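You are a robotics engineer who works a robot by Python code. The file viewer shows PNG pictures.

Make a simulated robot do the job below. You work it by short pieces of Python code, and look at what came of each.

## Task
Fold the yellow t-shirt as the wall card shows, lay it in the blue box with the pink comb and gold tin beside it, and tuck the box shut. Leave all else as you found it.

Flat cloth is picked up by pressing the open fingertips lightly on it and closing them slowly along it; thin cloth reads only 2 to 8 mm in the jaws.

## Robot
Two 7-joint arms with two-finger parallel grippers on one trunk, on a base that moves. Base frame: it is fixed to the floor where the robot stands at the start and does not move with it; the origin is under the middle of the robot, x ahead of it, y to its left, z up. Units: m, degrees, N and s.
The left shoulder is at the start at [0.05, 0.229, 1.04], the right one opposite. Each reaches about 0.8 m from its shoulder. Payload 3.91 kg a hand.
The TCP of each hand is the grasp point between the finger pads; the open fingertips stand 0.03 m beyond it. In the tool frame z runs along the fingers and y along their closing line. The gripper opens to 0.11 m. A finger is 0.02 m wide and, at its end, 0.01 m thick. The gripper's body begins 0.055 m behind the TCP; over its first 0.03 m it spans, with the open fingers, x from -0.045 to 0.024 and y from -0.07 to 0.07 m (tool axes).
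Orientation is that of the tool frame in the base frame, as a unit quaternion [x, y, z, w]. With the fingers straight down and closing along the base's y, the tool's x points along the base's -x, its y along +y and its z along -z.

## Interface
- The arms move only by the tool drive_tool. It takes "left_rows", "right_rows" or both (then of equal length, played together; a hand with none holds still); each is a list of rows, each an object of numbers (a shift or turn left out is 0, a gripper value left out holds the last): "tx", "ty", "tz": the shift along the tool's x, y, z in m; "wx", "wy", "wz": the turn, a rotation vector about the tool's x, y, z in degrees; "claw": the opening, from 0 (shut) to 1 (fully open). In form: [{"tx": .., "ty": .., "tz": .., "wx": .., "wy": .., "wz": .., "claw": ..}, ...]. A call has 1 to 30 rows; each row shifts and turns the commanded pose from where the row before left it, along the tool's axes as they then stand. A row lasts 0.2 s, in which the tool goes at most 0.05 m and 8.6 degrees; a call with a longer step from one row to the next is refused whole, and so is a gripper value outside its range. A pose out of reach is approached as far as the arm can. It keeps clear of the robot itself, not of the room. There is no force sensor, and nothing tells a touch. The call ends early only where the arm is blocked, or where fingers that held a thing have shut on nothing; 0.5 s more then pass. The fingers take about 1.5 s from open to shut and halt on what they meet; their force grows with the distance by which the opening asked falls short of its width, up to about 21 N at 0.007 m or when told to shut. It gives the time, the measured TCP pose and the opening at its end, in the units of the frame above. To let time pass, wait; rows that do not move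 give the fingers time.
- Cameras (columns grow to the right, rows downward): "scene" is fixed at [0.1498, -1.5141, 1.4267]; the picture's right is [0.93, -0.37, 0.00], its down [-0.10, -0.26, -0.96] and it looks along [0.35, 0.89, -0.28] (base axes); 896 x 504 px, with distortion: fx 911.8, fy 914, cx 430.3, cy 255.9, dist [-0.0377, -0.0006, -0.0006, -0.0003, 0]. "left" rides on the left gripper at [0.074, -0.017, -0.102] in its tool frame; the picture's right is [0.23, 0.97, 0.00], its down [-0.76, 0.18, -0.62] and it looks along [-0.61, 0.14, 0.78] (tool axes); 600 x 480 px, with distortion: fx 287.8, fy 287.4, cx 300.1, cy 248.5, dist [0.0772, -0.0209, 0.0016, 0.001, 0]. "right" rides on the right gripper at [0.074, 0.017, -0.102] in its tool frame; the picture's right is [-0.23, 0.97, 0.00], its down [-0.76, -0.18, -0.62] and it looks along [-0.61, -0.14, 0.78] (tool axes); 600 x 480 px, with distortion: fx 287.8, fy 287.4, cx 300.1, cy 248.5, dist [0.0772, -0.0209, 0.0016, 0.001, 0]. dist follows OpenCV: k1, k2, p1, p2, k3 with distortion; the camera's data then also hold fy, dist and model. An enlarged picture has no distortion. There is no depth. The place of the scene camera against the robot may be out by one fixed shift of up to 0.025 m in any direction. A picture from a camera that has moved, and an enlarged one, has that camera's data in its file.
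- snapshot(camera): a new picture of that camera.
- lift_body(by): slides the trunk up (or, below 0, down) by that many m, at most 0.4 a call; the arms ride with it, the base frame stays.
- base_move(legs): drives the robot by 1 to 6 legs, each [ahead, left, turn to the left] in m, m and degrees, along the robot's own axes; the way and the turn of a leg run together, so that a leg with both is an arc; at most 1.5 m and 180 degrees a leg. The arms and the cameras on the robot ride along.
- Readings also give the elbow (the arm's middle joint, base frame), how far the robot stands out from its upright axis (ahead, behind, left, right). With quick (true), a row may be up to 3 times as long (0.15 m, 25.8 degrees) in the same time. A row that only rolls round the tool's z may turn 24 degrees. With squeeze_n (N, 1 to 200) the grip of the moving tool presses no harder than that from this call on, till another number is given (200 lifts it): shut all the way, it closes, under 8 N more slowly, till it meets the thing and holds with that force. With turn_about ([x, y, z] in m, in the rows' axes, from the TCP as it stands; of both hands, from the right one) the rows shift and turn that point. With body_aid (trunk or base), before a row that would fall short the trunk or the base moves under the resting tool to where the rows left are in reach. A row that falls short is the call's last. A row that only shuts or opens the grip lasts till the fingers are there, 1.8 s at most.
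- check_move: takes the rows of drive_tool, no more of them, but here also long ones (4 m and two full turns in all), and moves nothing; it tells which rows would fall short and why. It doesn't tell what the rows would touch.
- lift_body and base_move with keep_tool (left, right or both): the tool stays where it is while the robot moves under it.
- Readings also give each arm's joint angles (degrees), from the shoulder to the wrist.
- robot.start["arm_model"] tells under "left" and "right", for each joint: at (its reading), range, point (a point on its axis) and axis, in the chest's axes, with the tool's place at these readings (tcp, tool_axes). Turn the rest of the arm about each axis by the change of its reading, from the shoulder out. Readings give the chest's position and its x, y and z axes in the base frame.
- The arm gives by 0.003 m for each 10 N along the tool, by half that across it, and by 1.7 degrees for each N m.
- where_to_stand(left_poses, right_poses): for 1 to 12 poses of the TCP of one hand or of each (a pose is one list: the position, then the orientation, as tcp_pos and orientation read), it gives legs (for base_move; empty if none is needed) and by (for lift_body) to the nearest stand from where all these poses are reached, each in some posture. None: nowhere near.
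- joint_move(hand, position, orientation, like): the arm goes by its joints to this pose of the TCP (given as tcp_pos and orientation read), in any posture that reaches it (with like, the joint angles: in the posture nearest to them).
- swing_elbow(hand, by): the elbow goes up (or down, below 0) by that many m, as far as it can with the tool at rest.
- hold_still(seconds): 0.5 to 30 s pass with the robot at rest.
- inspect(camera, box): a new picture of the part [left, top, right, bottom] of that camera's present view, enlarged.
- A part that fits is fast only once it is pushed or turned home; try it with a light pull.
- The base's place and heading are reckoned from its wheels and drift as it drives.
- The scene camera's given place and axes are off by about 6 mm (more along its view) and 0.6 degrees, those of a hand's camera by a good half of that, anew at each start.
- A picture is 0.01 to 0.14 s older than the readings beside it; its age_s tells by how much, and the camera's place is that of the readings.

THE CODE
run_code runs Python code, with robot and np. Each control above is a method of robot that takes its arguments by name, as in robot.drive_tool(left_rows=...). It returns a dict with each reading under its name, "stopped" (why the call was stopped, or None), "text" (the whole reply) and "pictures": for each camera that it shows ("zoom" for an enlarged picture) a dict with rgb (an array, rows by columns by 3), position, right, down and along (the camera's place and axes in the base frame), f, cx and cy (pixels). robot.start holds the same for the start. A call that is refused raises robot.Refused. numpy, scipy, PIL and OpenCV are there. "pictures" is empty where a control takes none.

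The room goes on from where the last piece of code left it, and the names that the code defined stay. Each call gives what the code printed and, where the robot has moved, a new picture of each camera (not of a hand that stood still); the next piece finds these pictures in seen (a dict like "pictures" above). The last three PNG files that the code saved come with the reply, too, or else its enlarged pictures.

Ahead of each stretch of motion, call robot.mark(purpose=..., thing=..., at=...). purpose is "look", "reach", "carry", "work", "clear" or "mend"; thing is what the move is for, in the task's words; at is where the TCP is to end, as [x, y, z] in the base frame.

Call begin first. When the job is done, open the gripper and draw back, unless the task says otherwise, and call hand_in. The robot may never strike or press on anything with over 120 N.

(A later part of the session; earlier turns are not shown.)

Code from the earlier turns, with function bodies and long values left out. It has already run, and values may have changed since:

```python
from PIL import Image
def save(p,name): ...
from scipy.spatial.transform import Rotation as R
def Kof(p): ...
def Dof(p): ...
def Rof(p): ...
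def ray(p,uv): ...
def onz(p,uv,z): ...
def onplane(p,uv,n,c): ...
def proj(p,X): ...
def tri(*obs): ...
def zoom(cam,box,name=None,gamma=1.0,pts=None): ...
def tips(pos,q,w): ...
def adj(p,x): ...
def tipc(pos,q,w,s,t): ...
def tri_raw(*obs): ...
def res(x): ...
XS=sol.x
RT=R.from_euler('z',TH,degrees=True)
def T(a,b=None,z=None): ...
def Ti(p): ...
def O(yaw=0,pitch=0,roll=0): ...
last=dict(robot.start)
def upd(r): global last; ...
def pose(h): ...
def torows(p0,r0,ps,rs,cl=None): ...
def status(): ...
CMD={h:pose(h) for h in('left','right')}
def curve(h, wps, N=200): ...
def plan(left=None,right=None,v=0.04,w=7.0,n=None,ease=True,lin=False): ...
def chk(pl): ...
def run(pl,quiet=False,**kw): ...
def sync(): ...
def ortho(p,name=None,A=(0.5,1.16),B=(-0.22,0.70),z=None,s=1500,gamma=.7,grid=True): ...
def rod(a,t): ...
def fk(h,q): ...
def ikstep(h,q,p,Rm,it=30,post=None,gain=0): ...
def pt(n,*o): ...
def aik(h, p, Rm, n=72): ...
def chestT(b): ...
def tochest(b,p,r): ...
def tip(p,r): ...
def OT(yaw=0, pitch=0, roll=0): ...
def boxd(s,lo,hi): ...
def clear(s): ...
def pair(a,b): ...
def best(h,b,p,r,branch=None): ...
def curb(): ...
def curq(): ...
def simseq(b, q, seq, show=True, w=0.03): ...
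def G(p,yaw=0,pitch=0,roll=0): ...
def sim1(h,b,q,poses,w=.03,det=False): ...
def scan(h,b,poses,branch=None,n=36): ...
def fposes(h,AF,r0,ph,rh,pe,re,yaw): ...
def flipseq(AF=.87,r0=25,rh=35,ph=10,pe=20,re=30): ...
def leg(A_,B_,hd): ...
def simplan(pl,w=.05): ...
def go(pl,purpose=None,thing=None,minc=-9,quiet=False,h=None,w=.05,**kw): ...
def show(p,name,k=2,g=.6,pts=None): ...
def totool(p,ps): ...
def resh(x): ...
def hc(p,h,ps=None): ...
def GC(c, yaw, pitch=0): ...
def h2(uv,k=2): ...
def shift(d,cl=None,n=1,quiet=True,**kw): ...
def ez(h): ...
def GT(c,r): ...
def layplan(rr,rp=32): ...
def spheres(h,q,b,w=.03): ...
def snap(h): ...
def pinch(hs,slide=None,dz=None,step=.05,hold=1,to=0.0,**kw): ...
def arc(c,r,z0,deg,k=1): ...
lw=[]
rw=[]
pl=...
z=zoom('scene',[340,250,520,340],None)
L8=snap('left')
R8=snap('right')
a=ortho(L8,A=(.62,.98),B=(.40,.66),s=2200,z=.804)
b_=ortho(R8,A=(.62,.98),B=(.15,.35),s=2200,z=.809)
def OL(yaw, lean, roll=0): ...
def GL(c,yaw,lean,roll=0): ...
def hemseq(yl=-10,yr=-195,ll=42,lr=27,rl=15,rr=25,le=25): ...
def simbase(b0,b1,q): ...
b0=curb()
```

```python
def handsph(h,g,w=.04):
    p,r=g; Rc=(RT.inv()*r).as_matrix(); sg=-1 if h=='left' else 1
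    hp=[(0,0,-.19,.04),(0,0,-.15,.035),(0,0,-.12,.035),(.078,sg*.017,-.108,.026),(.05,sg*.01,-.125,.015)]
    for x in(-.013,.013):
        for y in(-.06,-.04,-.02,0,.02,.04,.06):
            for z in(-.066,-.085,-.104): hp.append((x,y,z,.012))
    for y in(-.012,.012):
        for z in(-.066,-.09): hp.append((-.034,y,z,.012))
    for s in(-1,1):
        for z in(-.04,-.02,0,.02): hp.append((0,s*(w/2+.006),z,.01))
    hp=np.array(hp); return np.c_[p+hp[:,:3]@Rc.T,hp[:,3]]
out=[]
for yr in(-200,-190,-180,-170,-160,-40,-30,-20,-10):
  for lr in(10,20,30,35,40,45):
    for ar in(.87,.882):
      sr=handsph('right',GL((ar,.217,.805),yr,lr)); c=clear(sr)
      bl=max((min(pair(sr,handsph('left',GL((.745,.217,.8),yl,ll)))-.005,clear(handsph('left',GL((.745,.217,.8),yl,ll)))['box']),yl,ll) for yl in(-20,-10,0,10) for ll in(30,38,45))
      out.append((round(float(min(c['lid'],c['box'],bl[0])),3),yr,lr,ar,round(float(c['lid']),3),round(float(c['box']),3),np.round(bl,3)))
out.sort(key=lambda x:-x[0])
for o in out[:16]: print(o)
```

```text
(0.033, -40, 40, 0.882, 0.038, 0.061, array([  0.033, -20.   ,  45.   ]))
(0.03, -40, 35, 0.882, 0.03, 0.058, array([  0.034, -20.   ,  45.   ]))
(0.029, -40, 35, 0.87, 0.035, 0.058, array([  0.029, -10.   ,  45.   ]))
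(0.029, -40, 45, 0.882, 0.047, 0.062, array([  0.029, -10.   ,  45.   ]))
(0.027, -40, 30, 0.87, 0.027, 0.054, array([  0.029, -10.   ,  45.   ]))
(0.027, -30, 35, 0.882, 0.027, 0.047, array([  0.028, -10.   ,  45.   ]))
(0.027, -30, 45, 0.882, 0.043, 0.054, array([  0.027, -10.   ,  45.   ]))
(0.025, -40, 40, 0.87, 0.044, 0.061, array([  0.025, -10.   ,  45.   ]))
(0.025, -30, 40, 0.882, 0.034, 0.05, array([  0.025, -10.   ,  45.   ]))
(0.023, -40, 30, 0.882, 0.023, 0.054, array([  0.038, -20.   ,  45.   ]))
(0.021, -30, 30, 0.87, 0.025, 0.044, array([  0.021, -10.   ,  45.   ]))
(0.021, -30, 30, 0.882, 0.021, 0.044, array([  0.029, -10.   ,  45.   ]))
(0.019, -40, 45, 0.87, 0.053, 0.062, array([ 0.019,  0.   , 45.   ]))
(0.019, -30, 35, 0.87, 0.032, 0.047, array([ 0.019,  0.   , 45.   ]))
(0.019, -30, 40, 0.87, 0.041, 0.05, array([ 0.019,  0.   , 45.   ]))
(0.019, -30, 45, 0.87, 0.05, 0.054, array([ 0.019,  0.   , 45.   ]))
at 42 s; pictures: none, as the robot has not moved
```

```python
def hemseq(yl=-12,yr=-22,ll=45,lr=35,rl=25,rr=25,le=30,lle=42):
  return [('via',dict(left=GL((.73,.38,.90),-55,25,8),right=GL((.83,.215,.87),-55,22))),
    ('pre',dict(left=GL((.745,.215,.85),yl,ll),right=GL((.878,.215,.85),yr,lr))),
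    ('pinch',dict(left=GL((.745,.215,.8),yl,ll),right=GL((.878,.215,.805),yr,lr))),
    ('a45',dict(left=GL((.745,.28,.92),yl,ll,rl*.2),right=GL((.878,.28,.925),yr,lr,rr*.2))),
    ('a90',dict(left=GL((.745,.40,.96),yl,lle,rl*.6),right=GL((.878,.40,.965),yr,le,rr*.6))),
    ('end',dict(left=GL((.745,.555,.83),yl,lle,rl),right=GL((.878,.555,.835),yr,le,rr))),
    ('sweep',dict(left=GL((.745,.585,.83),yl,lle,rl),right=GL((.878,.585,.835),yr,le,rr)))]
out=[];q1,w1=simseq(b0,curq(),hemseq()[:2])
for b1 in[(A_,B_,hd,z_) for A_,B_,hd in((.30,.12,35),(.33,.12,35),(.30,.14,45),(.33,.12,45),(.30,.16,55),(.27,.15,45),(.27,.17,55)) for z_ in(1.05,1.12,1.18)]:
    q,em=simbase(b0,b1,q1)
    for rl,rr in((25,25),(35,30)):
        _,w=simseq(b1,q,hemseq(rl=rl,rr=rr)[2:],show=False); out.append((round(float(w),3),b1,rl,rr,round(float(em),3)))
out.sort(reverse=True)
for o in out[:10]: print(o)
b1=out[0][1]; q,em=simbase(b0,b1,q1); simseq(b1,q,hemseq(rl=out[0][2],rr=out[0][3])[2:]);
```

```text
via {'rlid': 0.023, 'arms': 0.033} {}
     left [  96   39 -100   91   97  -65  -23] elb [0.42 0.57 1.14]
     right [  98   -5 -118   49  -83   86  -56] elb [0.65 0.02 1.15]
pre {'lbox': 0.043, 'rlid': 0.018, 'arms': 0.007} {}
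     left [  81   25 -100  109   34  -60   73] elb [0.48 0.51 1.07]
     right [  99   -3 -126   59  -99   70  -74] elb [0.66 0.01 1.15]
(0.015, (0.3, 0.14, 45, 1.18), 35, 30, 0.0)
(0.015, (0.3, 0.14, 45, 1.12), 35, 30, 0.0)
(0.015, (0.3, 0.14, 45, 1.12), 25, 25, 0.0)
(0.015, (0.3, 0.14, 45, 1.05), 35, 30, 0.0)
(0.015, (0.27, 0.15, 45, 1.18), 35, 30, 0.0)
(0.015, (0.27, 0.15, 45, 1.12), 35, 30, 0.0)
(0.015, (0.27, 0.15, 45, 1.12), 25, 25, 0.0)
(0.015, (0.27, 0.15, 45, 1.05), 35, 30, 0.0)
(0.015, (0.27, 0.15, 45, 1.05), 25, 25, 0.0)
(0.009, (0.3, 0.14, 45, 1.05), 25, 25, 0.0)
pinch {'lbox': 0.029, 'ltable': 0.023, 'rlid': 0.018, 'rbox': 0.037, 'arms': 0.015} {}
     left [  66  -12 -109   82   26  -47   66] elb [0.42 0.47 1.05]
     right [ 102   37 -146  103 -119   67  -34] elb [0.8  0.07 1.22]
a45 {'lbox': 0.045, 'ltable': 0.047, 'rlid': 0.027, 'arms': 0.015} {}
     left [  84   -4 -102   96   42  -56   58] elb [0.42 0.52 1.14]
     right [ 117   37 -139  105 -107   72  -43] elb [0.79 0.06 1.28]
a90 {'arms': 0.015} {}
     left [  95    4 -104   96   52  -58   43] elb [0.39 0.56 1.2 ]
     right [ 113   30 -128   89  -99   65  -47] elb [0.78 0.1  1.28]
end {'lwall': 0.041, 'ltable': 0.049, 'arms': 0.016} {}
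     left [  83   10 -118   79   32  -43   38] elb [0.36 0.58 1.13]
     right [  87    5 -124   46 -101   47  -49] elb [0.72 0.22 1.15]
sweep {'lwall': 0.036, 'ltable': 0.049, 'arms': 0.017} {}
     left [  84   11 -118   76   34  -39   35] elb [0.36 0.58 1.14]
     right [  81   -4 -120   26  -96   48  -61] elb [0.68 0.25 1.12]
at 42 s; pictures: none, as the robot has not moved
```

```python
pl=plan(left=[GL((.75,.42,.885),-65,22,10)+(.35,),GL((.71,.30,.88),-35,36,3),GL((.725,.222,.865),-12,45)],
        right=[GL((.82,.215,.87),-70,16)+(.35,),GL((.85,.217,.865),-45,28),GL((.873,.222,.86),-22,36)],v=.04)
r=go(pl,'reach','yellow t-shirt',minc=.012,w=.04)
if r and not r['stopped']:
    lg=leg(.29,.145,45); print(lg)
    r=upd(robot.base_move(legs=[lg],keep_tool='both')); print(r['text'][:200]); sync(); status()
```

```text
sim {'lwall': 0.038, 'rlid': 0.021, 'arms': 0.027} {'left': ([81, 28, -99, 115, 34, -63, 73], [0.46, 0.53, 1.07]), 'right': ([100, -4, -126, 59, -98, 72, -73], [0.65, 0.01, 1.16])}
16 rows: every row is in reach
left err mm [0.6 0.  0.4] deg 0.2
right err mm [ 0.  -0.1 -0.3] deg 0.2
left tcp [0.7111 0.2251 0.893 ] z [ 0.69 -0.15 -0.71] y [ 0.21  0.98 -0.  ] w 0.0384 elb [0.465 0.527 1.074] q [81.4, 28.1, -98.6, 114.9, 34.6, -62.6, 73.2]
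right tcp [0.8634 0.2258 0.8893] z [ 0.54 -0.22 -0.81] y [ 0.37  0.93 -0.  ] w 0.0384 elb [0.651 0.015 1.162] q [100.1, -4.7, -127.0, 58.7, -97.4, 71.3, -73.0]
t 46.0 base [0.2589 0.0882] 4.5 chest z 1.1193 out [0.66, 0.3, 0.42, 0.3] stopped None
[0.056536824223121895, 0.032791064618565874, 27.700000000000003]
t: 50.7
left_tcp_pos: [0.7429, 0.0624, 0.8929]
left_orientation: [0.196, 0.904, -0.08, 0.372]
left_gripper_width: 0.0384
left_joint angles: [79.6, -8.9, -98.8, 96.0, 39.7, -58.2, 63.0]
left_elbow: [0.
left tcp [0.7106 0.2254 0.8929] z [ 0.69 -0.14 -0.71] y [0.2  0.98 0.  ] w 0.0384 elb [0.418 0.504 1.062] q [79.6, -8.9, -98.8, 96.0, 39.7, -58.2, 63.0]
right tcp [0.8627 0.2262 0.8898] z [ 0.54 -0.22 -0.81] y [ 0.37  0.93 -0.  ] w 0.0384 elb [0.775 0.031 1.228] q [120.7, 41.5, -146.0, 110.9, -109.1, 74.0, -44.5]
t 50.7 base [0.2875 0.1413] 32.3 chest z 1.1201 out [0.51, 0.3, 0.3, 0.5] stopped None
at 51 s; pictures: scene, right, left
```

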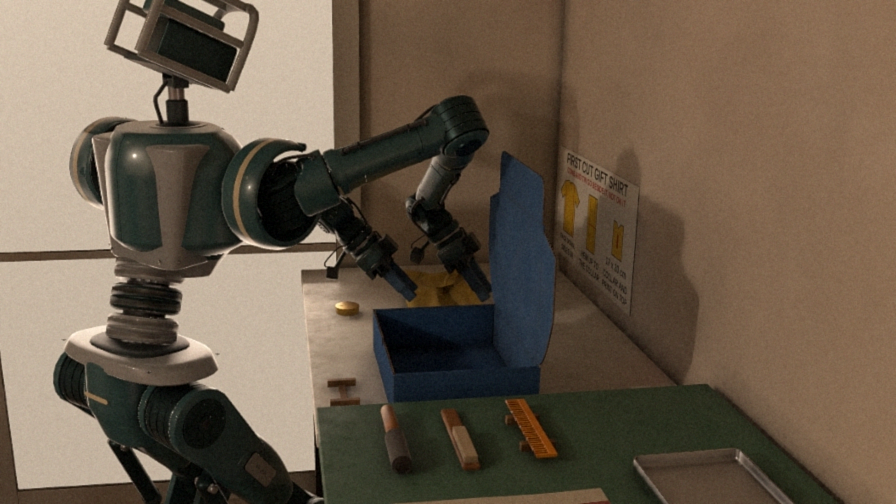

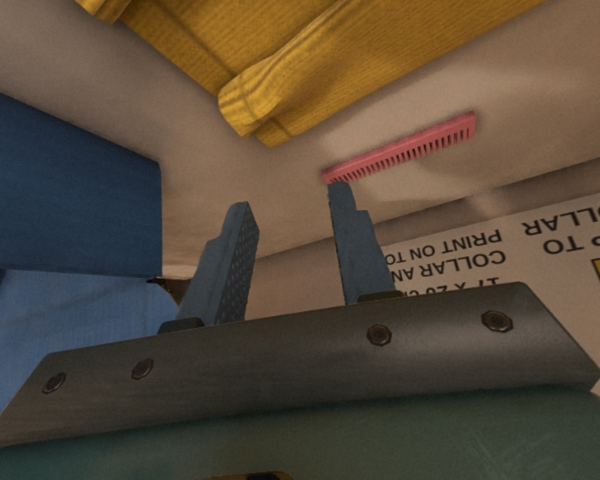

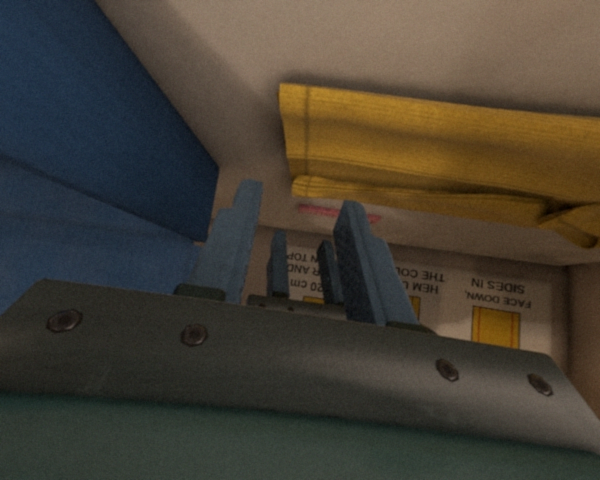

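```python
L9=snap('left');R9=snap('right')
for z_ in(.80,.805,.81): print(z_,'L near corner',Ti(onz(L9,(279,84),z_)),'box BL floor',Ti(onz(L9,(218,166),z_)),'| R far corner',Ti(onz(R9,(268,148),z_)),'box',Ti(onz(R9,(160,163),z_)))
z=zoom('scene',[380,255,510,330],None); zS=adj(z,XS)
tl=tips(last['left_tcp_pos'],last['left_orientation'],.0384);tr=tips(last['right_tcp_pos'],last['right_orientation'],.0384)
show(zS,'a.png',2,.6,pts=np.vstack([tl,tr,[T(.73,b,.803) for b in(.35,.4,.45)],[T(.90,b,.803) for b in(.35,.4,.45)]]))
a=ortho(L9,A=(.66,.98),B=(.1,.40),s=2200,z=.803); b_=ortho(R9,A=(.70,1.02),B=(.1,.40),s=2200,z=.808); Image.fromarray(np.hstack([a[:700],b_[:700]])).save('b.png')
```

```text
0.8 L near corner [0.7425 0.1966 0.8   ] box BL floor [0.8814 0.1161 0.8   ] | R far corner [0.9074 0.19   0.8   ] box [0.8699 0.1224 0.8   ]
0.805 L near corner [0.7356 0.1982 0.805 ] box BL floor [0.8683 0.1213 0.805 ] | R far corner [0.9017 0.194  0.805 ] box [0.8656 0.129  0.805 ]
0.81 L near corner [0.7288 0.1997 0.81  ] box BL floor [0.8552 0.1265 0.81  ] | R far corner [0.896  0.1979 0.81  ] box [0.8613 0.1355 0.81  ]
at 51 s; pictures: a.png, b.png
```

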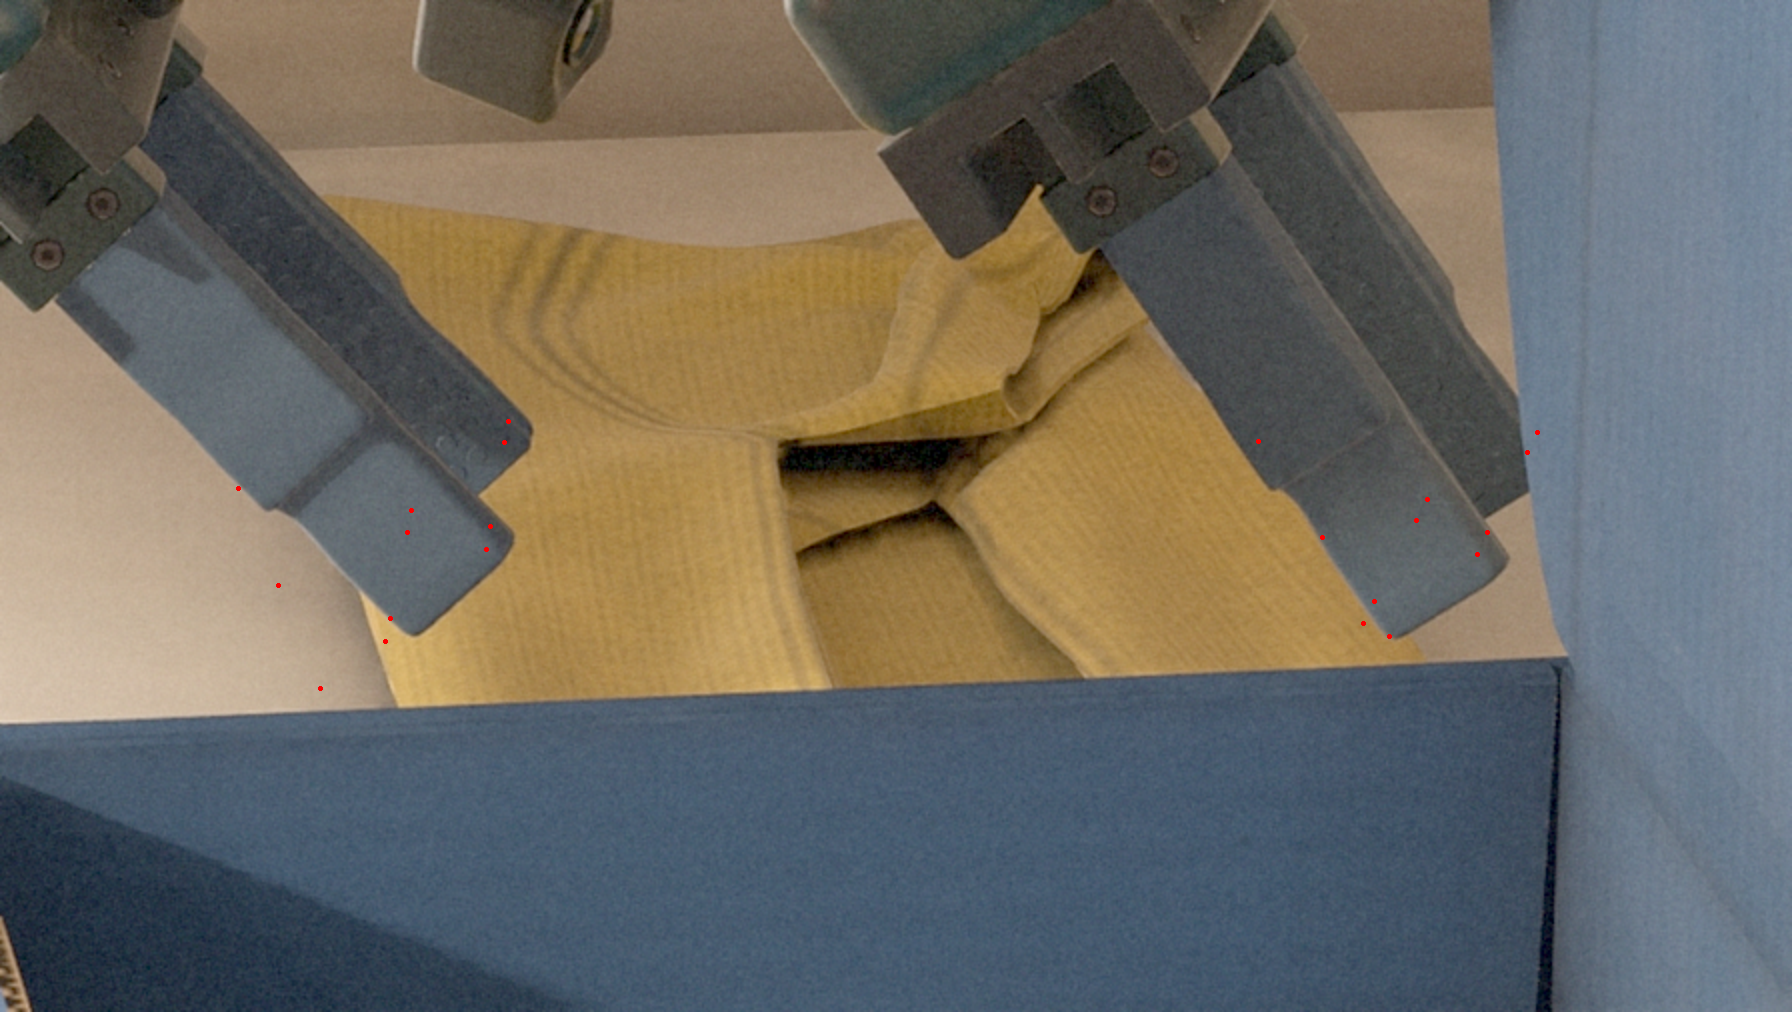

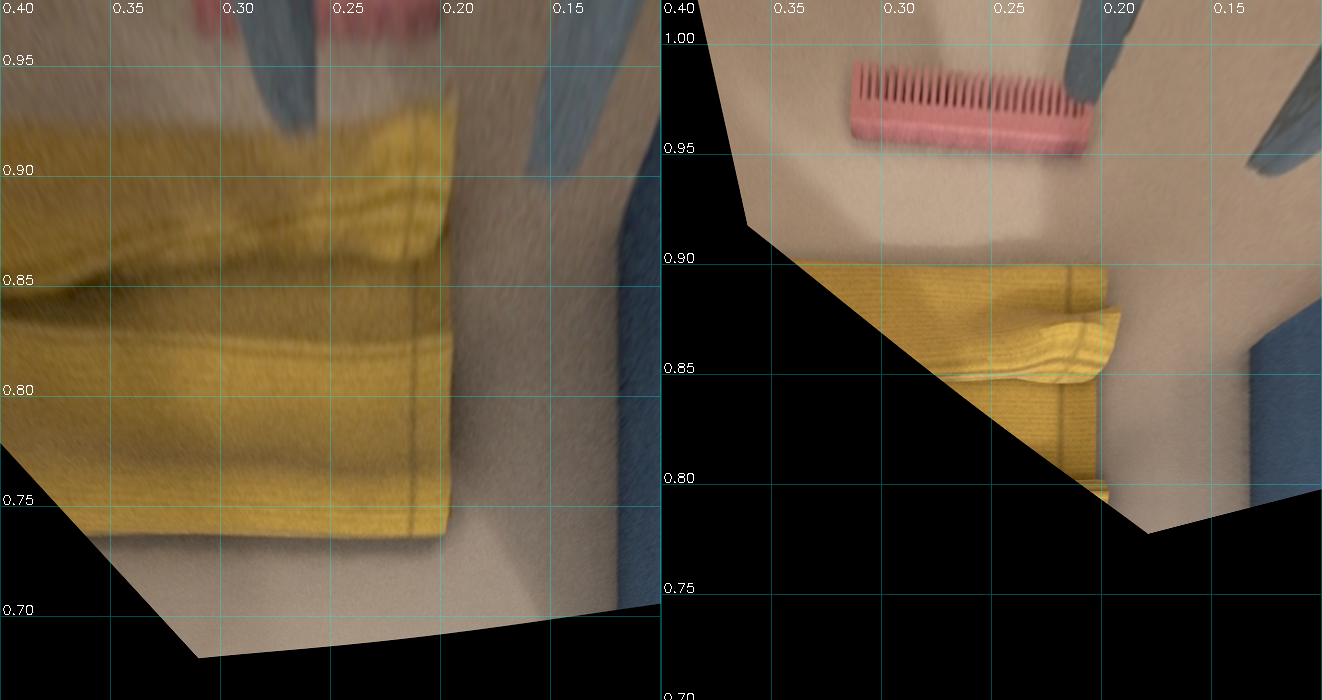

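```python
def settle(hs,want=.002,maxstep=.003,n=4,e0=None):
    e0=e0 or {}
    for i in range(n):
        d={}
        for h in hs:
            e=ez(h)-e0.get(h,.0005)
            if e<want-.0009: d[h]=(0,0,-(maxstep if e<.0006 else want-e))
        if not d: break
        shift(d)
    return {h:ez(h)-e0.get(h,.0005) for h in hs}
pl=plan(left=[GL((.738,.212,.83),-12,45,3),GL((.746,.208,.801),-12,44,4)],right=[GL((.876,.213,.832),-22,36,3),GL((.878,.209,.806),-22,36,4)],v=.02)
r=go(pl,'reach','yellow t-shirt',minc=.008,w=.04,quiet=True)
if r and not r['stopped']:
    print(settle(['left','right'])); status()
    zr=zoom('right',[195,110,395,270],'a.png',.6); zl=zoom('left',[195,110,395,270],'b.png',.45)
```

```text
sim {'lbox': 0.016, 'ltable': 0.027, 'rlid': 0.013, 'rbox': 0.025, 'arms': 0.011} {'left': ([74, -16, -105, 84, 35, -55, 62], [0.43, 0.46, 1.03]), 'right': ([113, 45, -147, 110, -119, 69, -38], [0.79, 0.02, 1.19])}
6 rows: every row is in reach
left err mm [0.3 0.1 1.4] deg 0.5
right err mm [ 0.3 -0.   0.4] deg 0.1
left err mm [0.3 0.2 2.4] deg 0.6
right err mm [0.  0.3 1.4] deg 0.2
right err mm [-0.2  0.5  2.1] deg 0.3
{'left': np.float64(0.0018999999999999577), 'right': np.float64(0.0015999999999998797)}
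left tcp [0.7321 0.2092 0.8303] z [ 0.69 -0.09 -0.72] y [0.21 0.98 0.08] w 0.0388 elb [0.432 0.465 1.034] q [74.2, -16.0, -105.2, 83.9, 34.6, -54.8, 62.0]
right tcp [0.8682 0.2113 0.8338] z [ 0.55 -0.16 -0.82] y [0.37 0.92 0.07] w 0.0384 elb [ 0.793 -0.012  1.147] q [102.1, 53.1, -130.7, 110.3, -125.3, 78.2, -43.9]
t 53.3 base [0.2875 0.1413] 32.3 chest z 1.1184 out [0.5, 0.3, 0.3, 0.54] stopped None
at 53 s; pictures: scene, right, left, a.png, b.png
```

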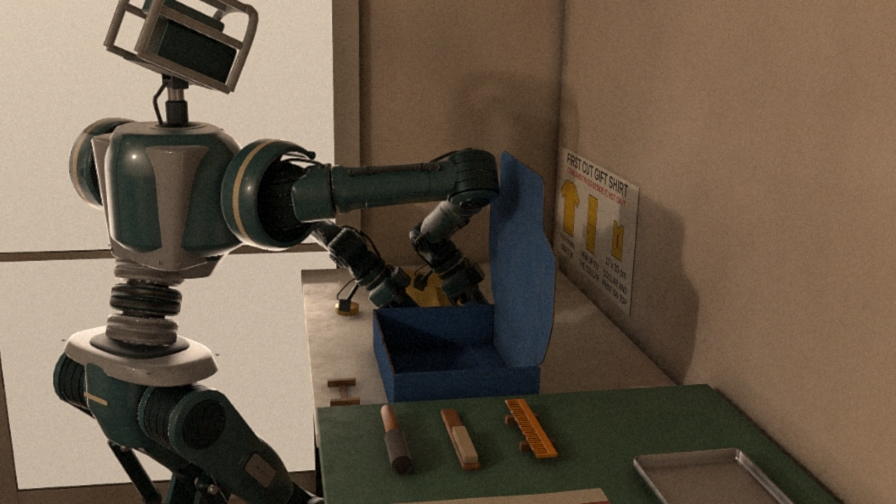

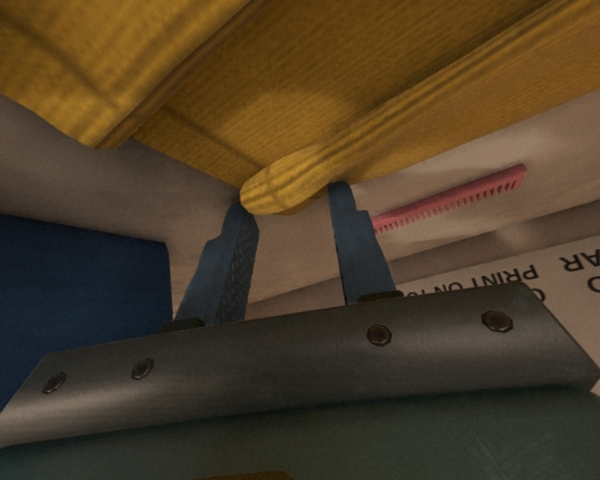

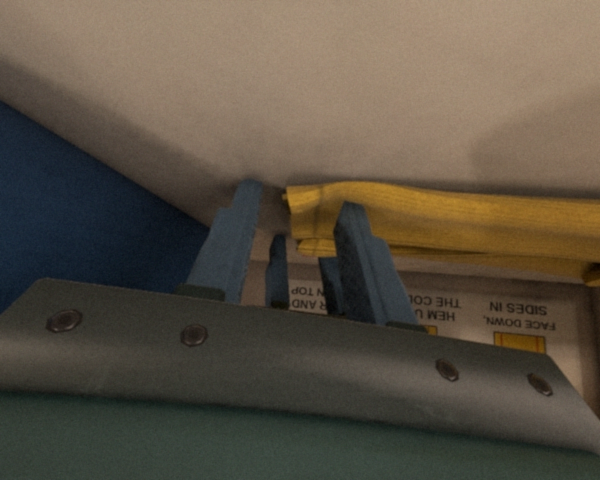

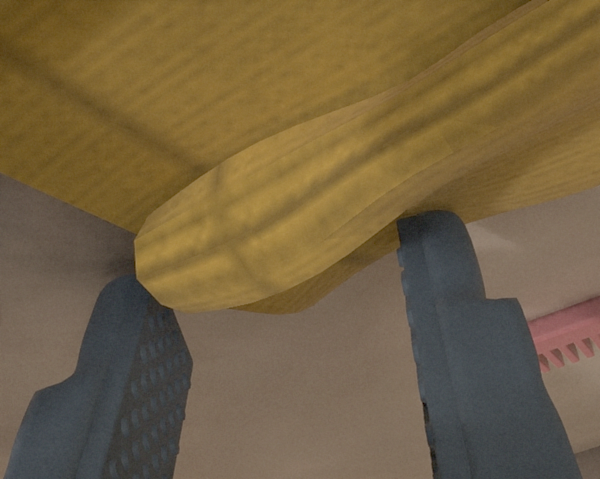

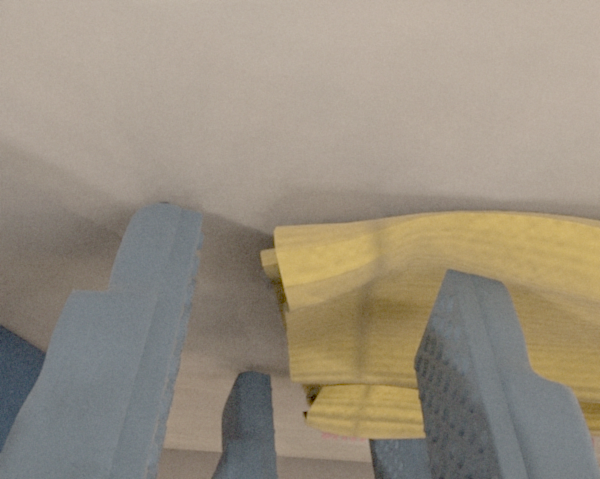

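```python
robot.mark(purpose='work',thing='yellow t-shirt',at=CMD['right'][0].tolist())
pinch(['left','right'],slide={'left':(.003,.013,0),'right':(.005,.013,0)},dz={'left':-.0005,'right':-.0008})
zr=zoom('right',[195,110,395,270],'a.png',.6); zl=zoom('left',[195,110,395,270],'b.png',.45)
```

```text
left err mm [-0.4 -1.5  4.2] deg 0.5
right err mm [-0.7 -0.9  3.5] deg 0.3
left tcp [0.7346 0.2205 0.8316] z [ 0.68 -0.1  -0.72] y [0.21 0.97 0.07] w 0.0052 elb [0.429 0.474 1.034] q [74.8, -14.5, -104.5, 84.1, 36.1, -53.5, 60.3]
right tcp [0.8727 0.2229 0.8344] z [ 0.55 -0.16 -0.82] y [0.37 0.93 0.07] w 0.0048 elb [ 0.794 -0.007  1.137] q [99.3, 52.5, -126.3, 108.0, -124.9, 79.5, -46.1]
t 55.1 base [0.2875 0.1413] 32.3 chest z 1.1162 out [0.51, 0.3, 0.3, 0.54] stopped None
at 55 s; pictures: scene, right, left, a.png, b.png
```

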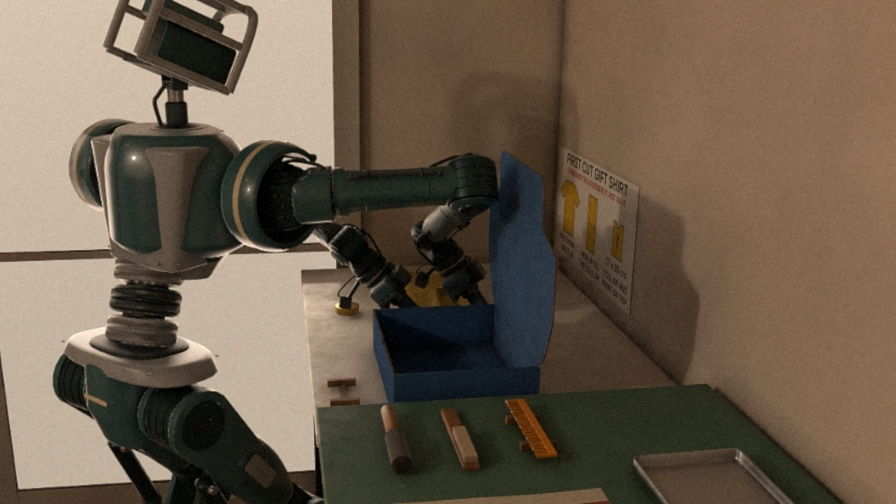

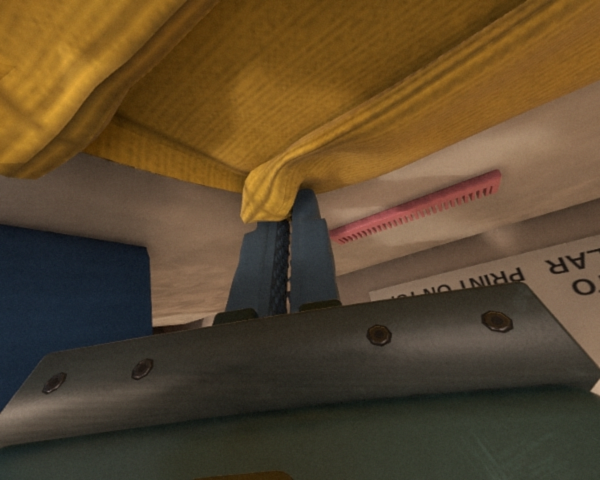

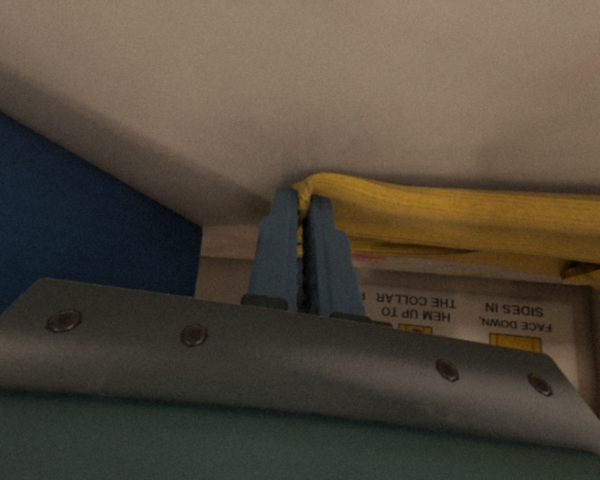

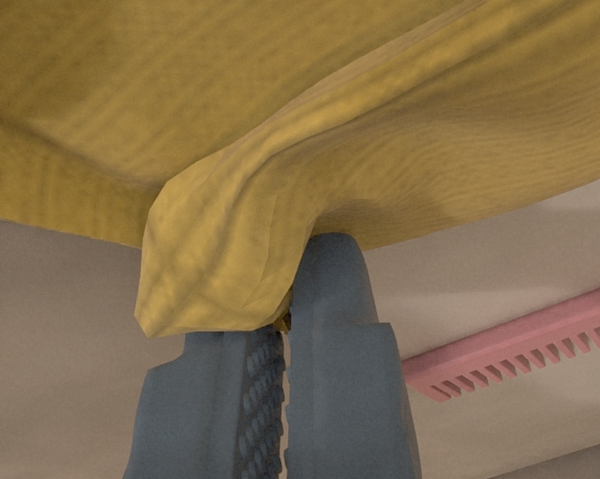

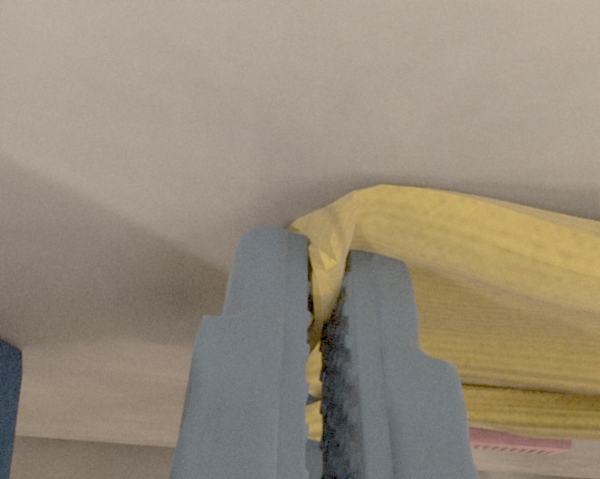

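```python
def hemarc(rl=22,rr=20,le=32,lle=40):
    lw=[];rw=[]
    for deg,k in((25,.9),(55,.9),(90,.9),(120,.9),(148,.9)):
        b_,z_=arc(.392,.166,.803,deg,k); u=deg/165
        lw.append(GL((.749,b_,z_),-12,44+(lle-44)*u,4+(rl-4)*u)); rw.append(GL((.882,b_,z_+.004),-22,36+(le-36)*u,4+(rr-4)*u))
    lw.append(GL((.749,.553,.842),-12,lle,rl)); rw.append(GL((.882,.553,.846),-22,le,rr))
    return plan(left=lw,right=rw,v=.03)
for a in((22,20,32,40),(15,20,32,40),(25,25,30,40),(20,18,36,42)): print(a); simplan(hemarc(*a),.005)
chk(hemarc());
```

```text
(22, 20, 32, 40)
sim {'lwall': 0.024, 'lbox': 0.031, 'ltable': 0.036, 'rlid': 0.019, 'rbox': 0.04, 'arms': 0.011} {'left': ([85, 14, -102, 78, 57, -46, 16], [0.34, 0.59, 1.09]), 'right': ([88, 2, -109, 35, -105, 67, -67], [0.7, 0.24, 1.1])}
(15, 20, 32, 40)
sim {'lwall': 0.021, 'lbox': 0.031, 'ltable': 0.036, 'rlid': 0.02, 'rbox': 0.04, 'arms': 0.011} {'left': ([83, 15, -98, 75, 66, -44, 9], [0.33, 0.6, 1.08]), 'right': ([88, 2, -109, 35, -105, 67, -67], [0.7, 0.24, 1.1])}
(25, 25, 30, 40)
sim {'lwall': 0.026, 'lbox': 0.03, 'ltable': 0.036, 'rlid': 0.019, 'rbox': 0.04, 'arms': 0.012} {'left': ([86, 13, -103, 79, 54, -47, 18], [0.34, 0.59, 1.09]), 'right': ([89, 8, -108, 44, -106, 62, -61], [0.72, 0.22, 1.1])}
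(20, 18, 36, 42)
sim {'lwall': 0.02, 'lbox': 0.031, 'ltable': 0.036, 'rlid': 0.02, 'rbox': 0.04, 'arms': 0.011} {'left': ([84, 15, -101, 78, 58, -43, 15], [0.33, 0.6, 1.08]), 'right': ([87, -3, -111, 29, -107, 69, -67], [0.68, 0.26, 1.09])}
18 rows: every row is in reach
at 55 s; pictures: scene
```

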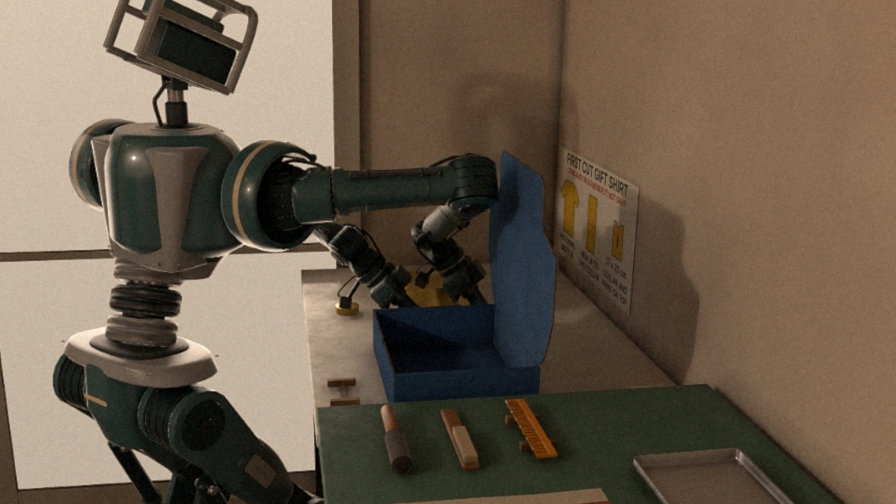

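```python
go(hemarc(22,23,31,40),'work','yellow t-shirt',minc=.008,w=.005)
z=zoom('scene',[370,235,520,325],None); show(z,'a.png',2,.6)
L10=snap('left');R10=snap('right'); show(L10,'b.png',2,.5); show(R10,'c.png',2,.6)
```

```text
sim {'lwall': 0.024, 'lbox': 0.031, 'ltable': 0.036, 'rlid': 0.019, 'rbox': 0.04, 'arms': 0.012} {'left': ([85, 14, -102, 78, 57, -46, 16], [0.34, 0.59, 1.09]), 'right': ([89, 5, -109, 41, -105, 64, -63], [0.71, 0.23, 1.1])}
18 rows: every row is in reach
left err mm [-0.6  1.2 -0.4] deg 0.3
right err mm [-0.5  0.  -0.4] deg 0.3
left tcp [0.7363 0.5458 0.8692] z [ 0.63  0.16 -0.76] y [0.21 0.91 0.37] w 0.0044 elb [0.335 0.595 1.084] q [84.1, 13.9, -101.2, 77.9, 55.8, -45.4, 16.0]
right tcp [0.8743 0.5438 0.8747] z [ 0.48  0.16 -0.86] y [0.37 0.85 0.36] w 0.0044 elb [0.712 0.229 1.102] q [87.9, 5.6, -107.3, 41.4, -107.7, 64.7, -62.2]
t 59.2 base [0.2875 0.1413] 32.3 chest z 1.1198 out [0.73, 0.3, 0.35, 0.31] stopped None
at 59 s; pictures: scene, right, left, a.png, b.png, c.png
```

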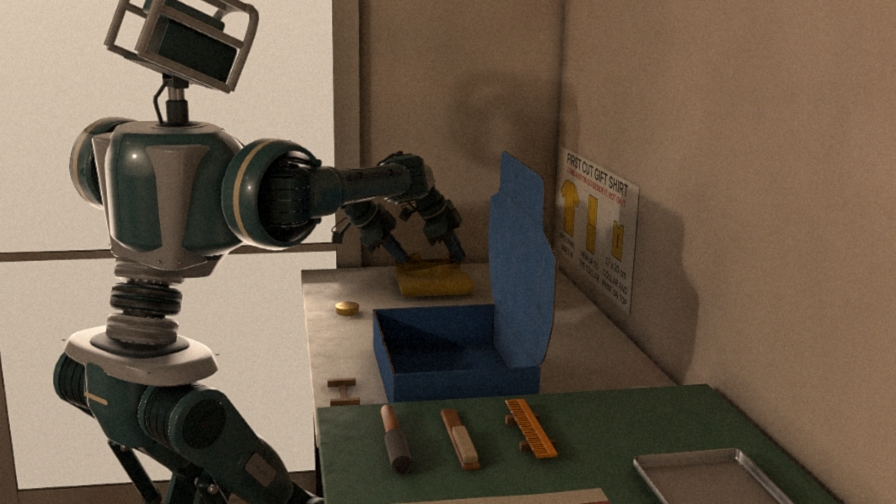

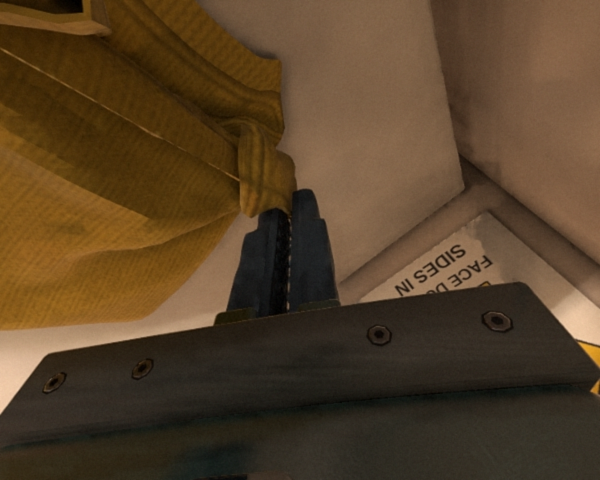

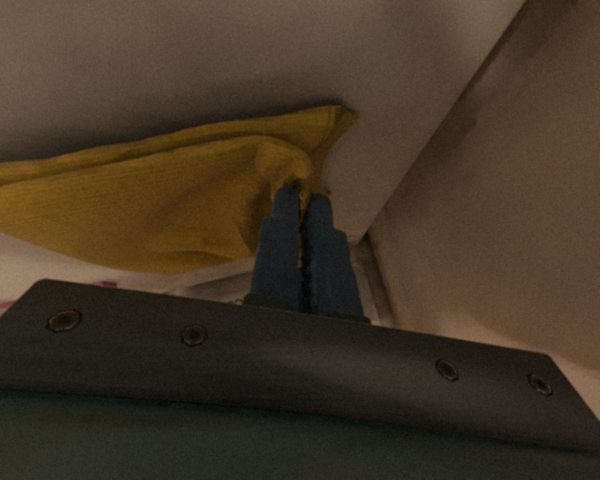

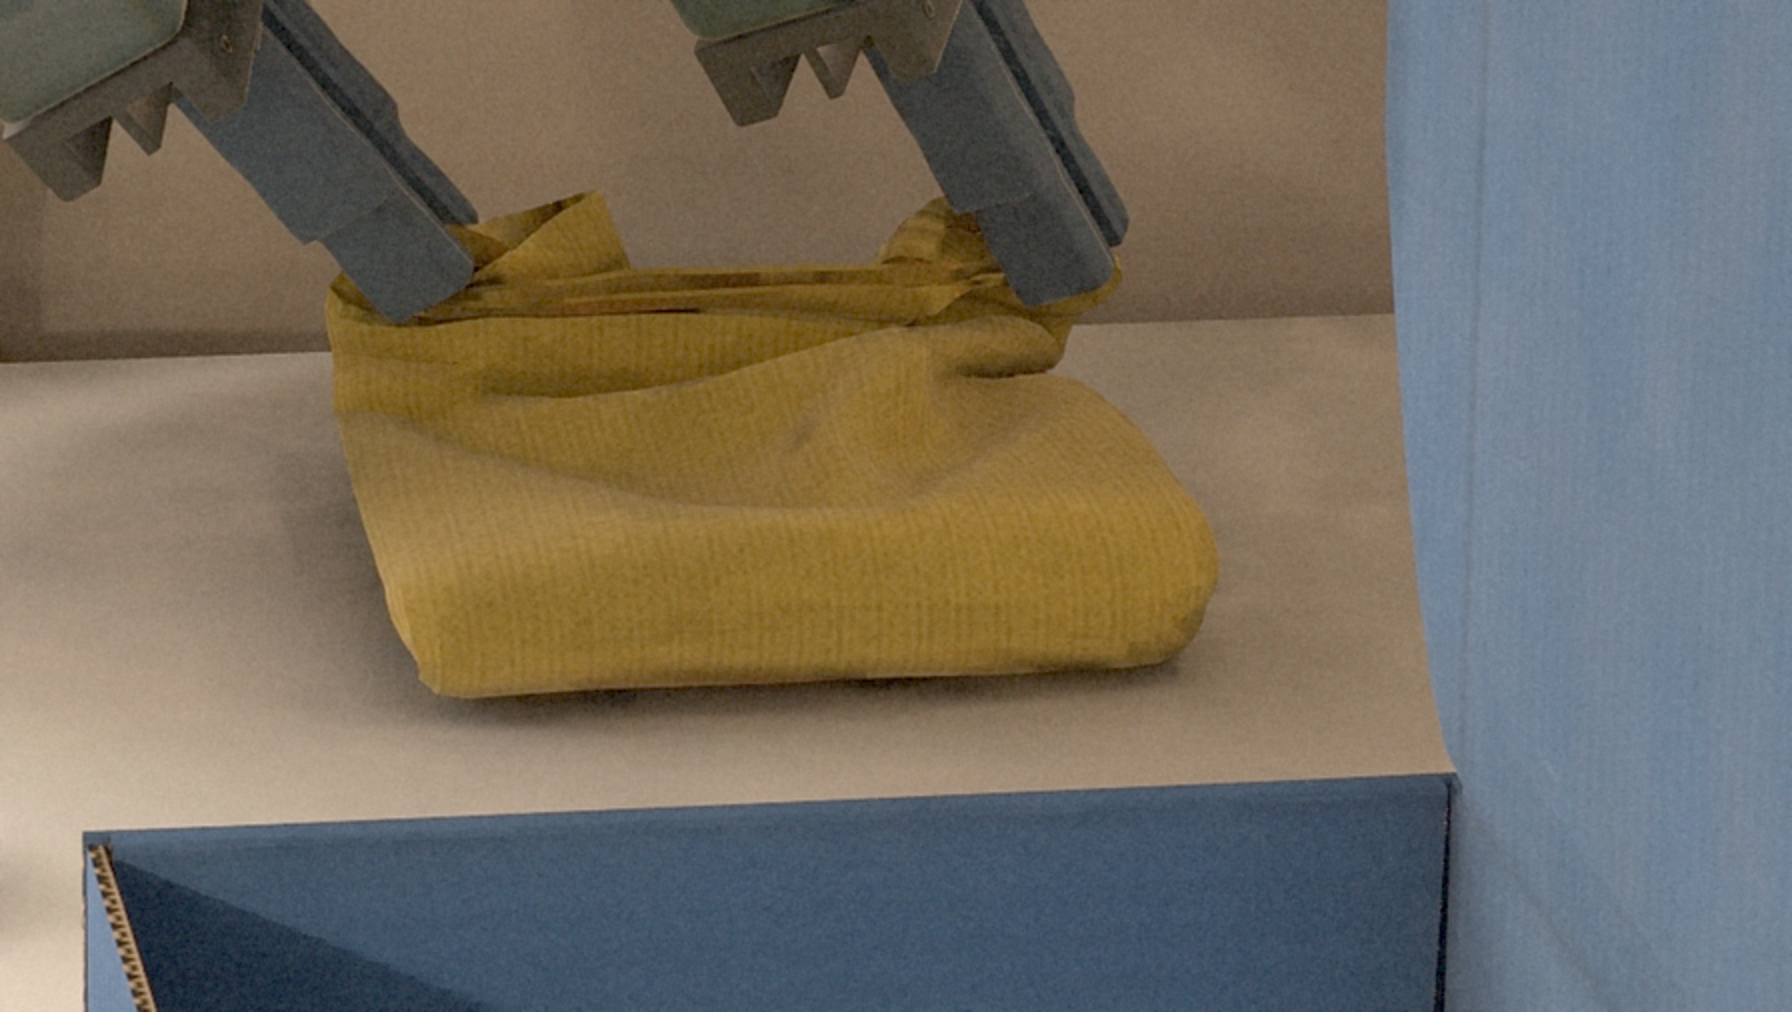

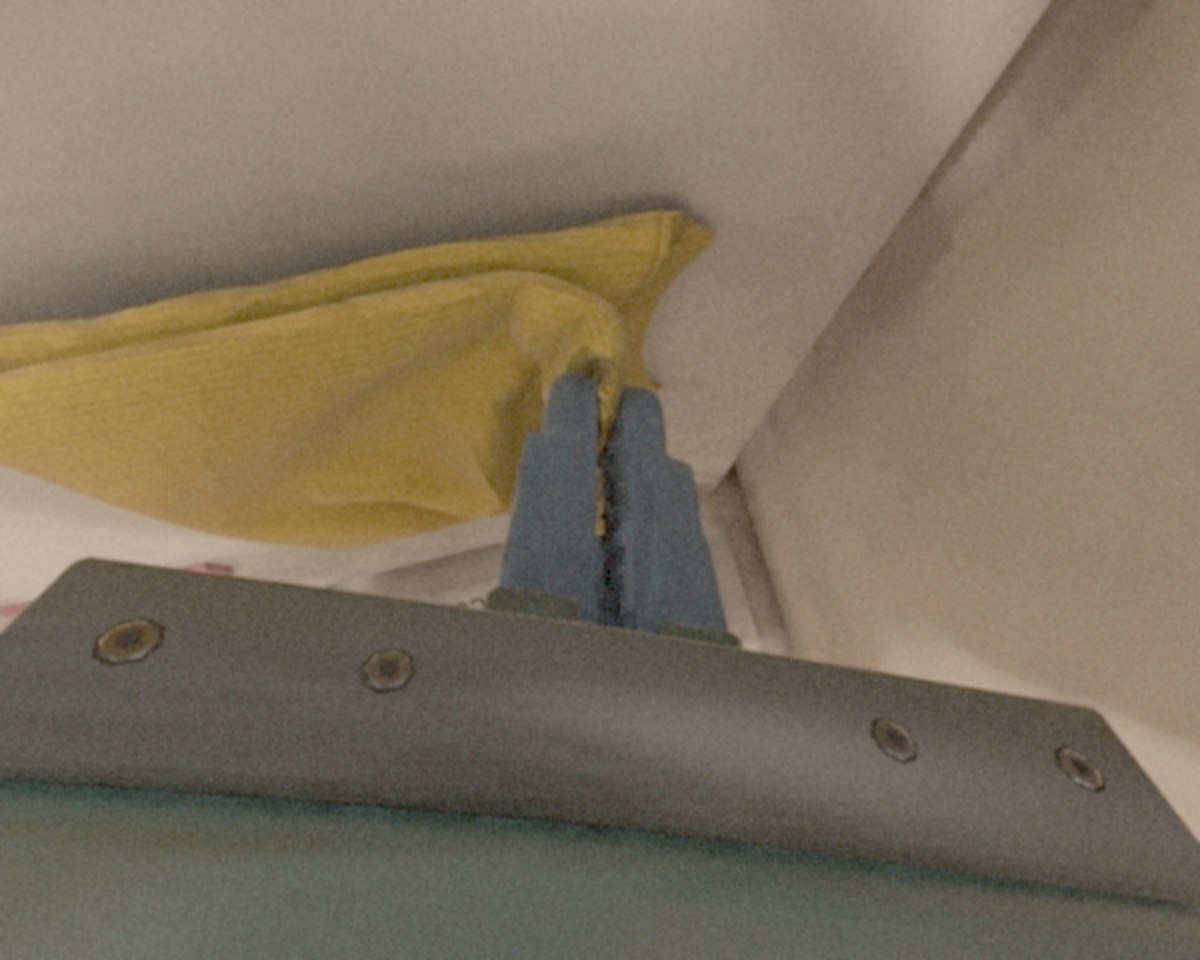

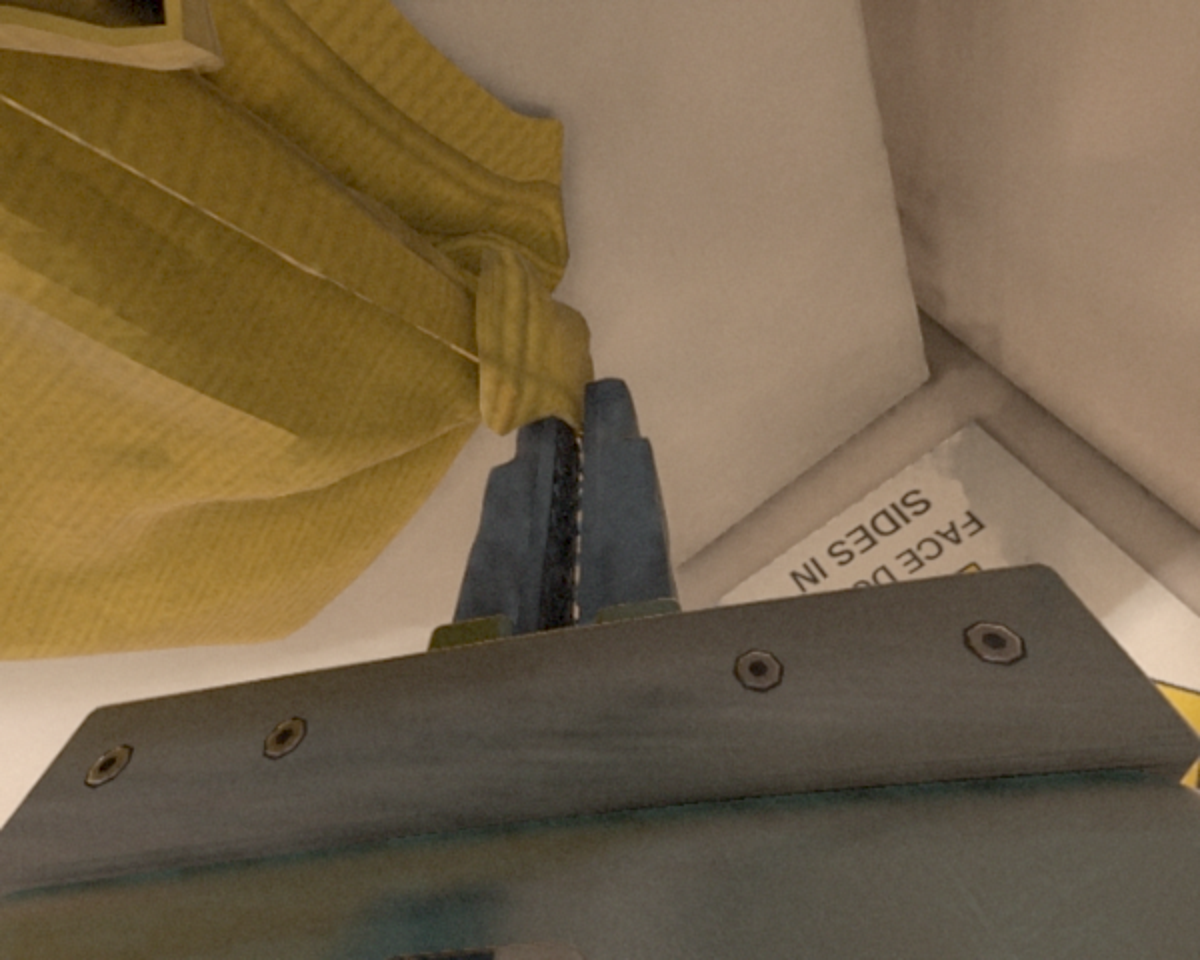

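```python
zS=adj(z,XS)
pt('fold near corner',(zS,h2((430,680))),(L10,(0,170)))
for uv,z_ in(((460,698),.803),((800,683),.803),((1160,662),.803)): print('fold bottom',Ti(onz(zS,h2(uv),z_)))
print('neck near',Ti(onz(L10,(357,117),.801)),'shoulder near',Ti(onz(L10,(337,105),.806)),'neck far',Ti(onz(R10,(281,60),.807)))
for h in('left','right'): p,r=pose(h); print(h,Ti(p+r.apply([0,0,.03])))
tl=tips(last['left_tcp_pos'],last['left_orientation'],.004);tr=tips(last['right_tcp_pos'],last['right_orientation'],.004)
print(proj(zS,tl[:4])*2,proj(zS,tr[:4])*2)
```

```text
fold near corner [0.7422 0.4199 0.8022] [0.0001, 0.0001]
fold bottom [0.7462 0.4063 0.803 ]
fold bottom [0.8123 0.4058 0.803 ]
fold bottom [0.8837 0.4084 0.803 ]
neck near [0.762  0.5939 0.801 ] shoulder near [0.7415 0.5788 0.806 ] neck far [0.8584 0.5912 0.807 ]
left [0.7553 0.5507 0.8465]
right [0.8888 0.5485 0.8488]
[[443.7264 253.2836]
 [439.7716 283.4179]
 [366.2442 296.4646]
 [362.0116 326.6469]] [[1090.8788  229.7487]
 [1080.8974  258.962 ]
 [1005.4249  252.4444]
 [ 995.1745  281.6175]]
at 59 s; pictures: none, as the robot has not moved
```

```python
pl=plan(left=[GL((.748,.549,.828),-12,39,17),GL((.748,.557,.826),-12,39,16)+(.2,),GL((.748,.574,.823),-12,38,15),GL((.748,.596,.821),-12,38,15),GL((.73,.585,.87),-12,38,18)],
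        right=[GL((.881,.549,.832),-22,31,21),GL((.881,.557,.830),-22,31,21)+(.2,),GL((.881,.574,.827),-22,31,22),GL((.881,.596,.825),-22,31,24),GL((.875,.58,.875),-22,31,24)],v=.014)
go(pl,'clear','yellow t-shirt',minc=.008,w=.022)
z=zoom('scene',[370,235,520,325],None); show(z,'a.png',2,.6)
L10=snap('left');R10=snap('right'); show(L10,'b.png',2,.5); show(R10,'c.png',2,.6)
```

```text
sim {'lwall': 0.01, 'rwall': 0.034, 'arms': 0.009, 'IKr': -0.091} {'left': ([87, 19, -99, 78, 68, -47, 7], [0.31, 0.61, 1.1]), 'right': ([89, -1, -105, 30, -105, 66, -68], [0.69, 0.25, 1.11])}
NOT RUN: too tight
at 59 s; pictures: a.png, b.png, c.png
```

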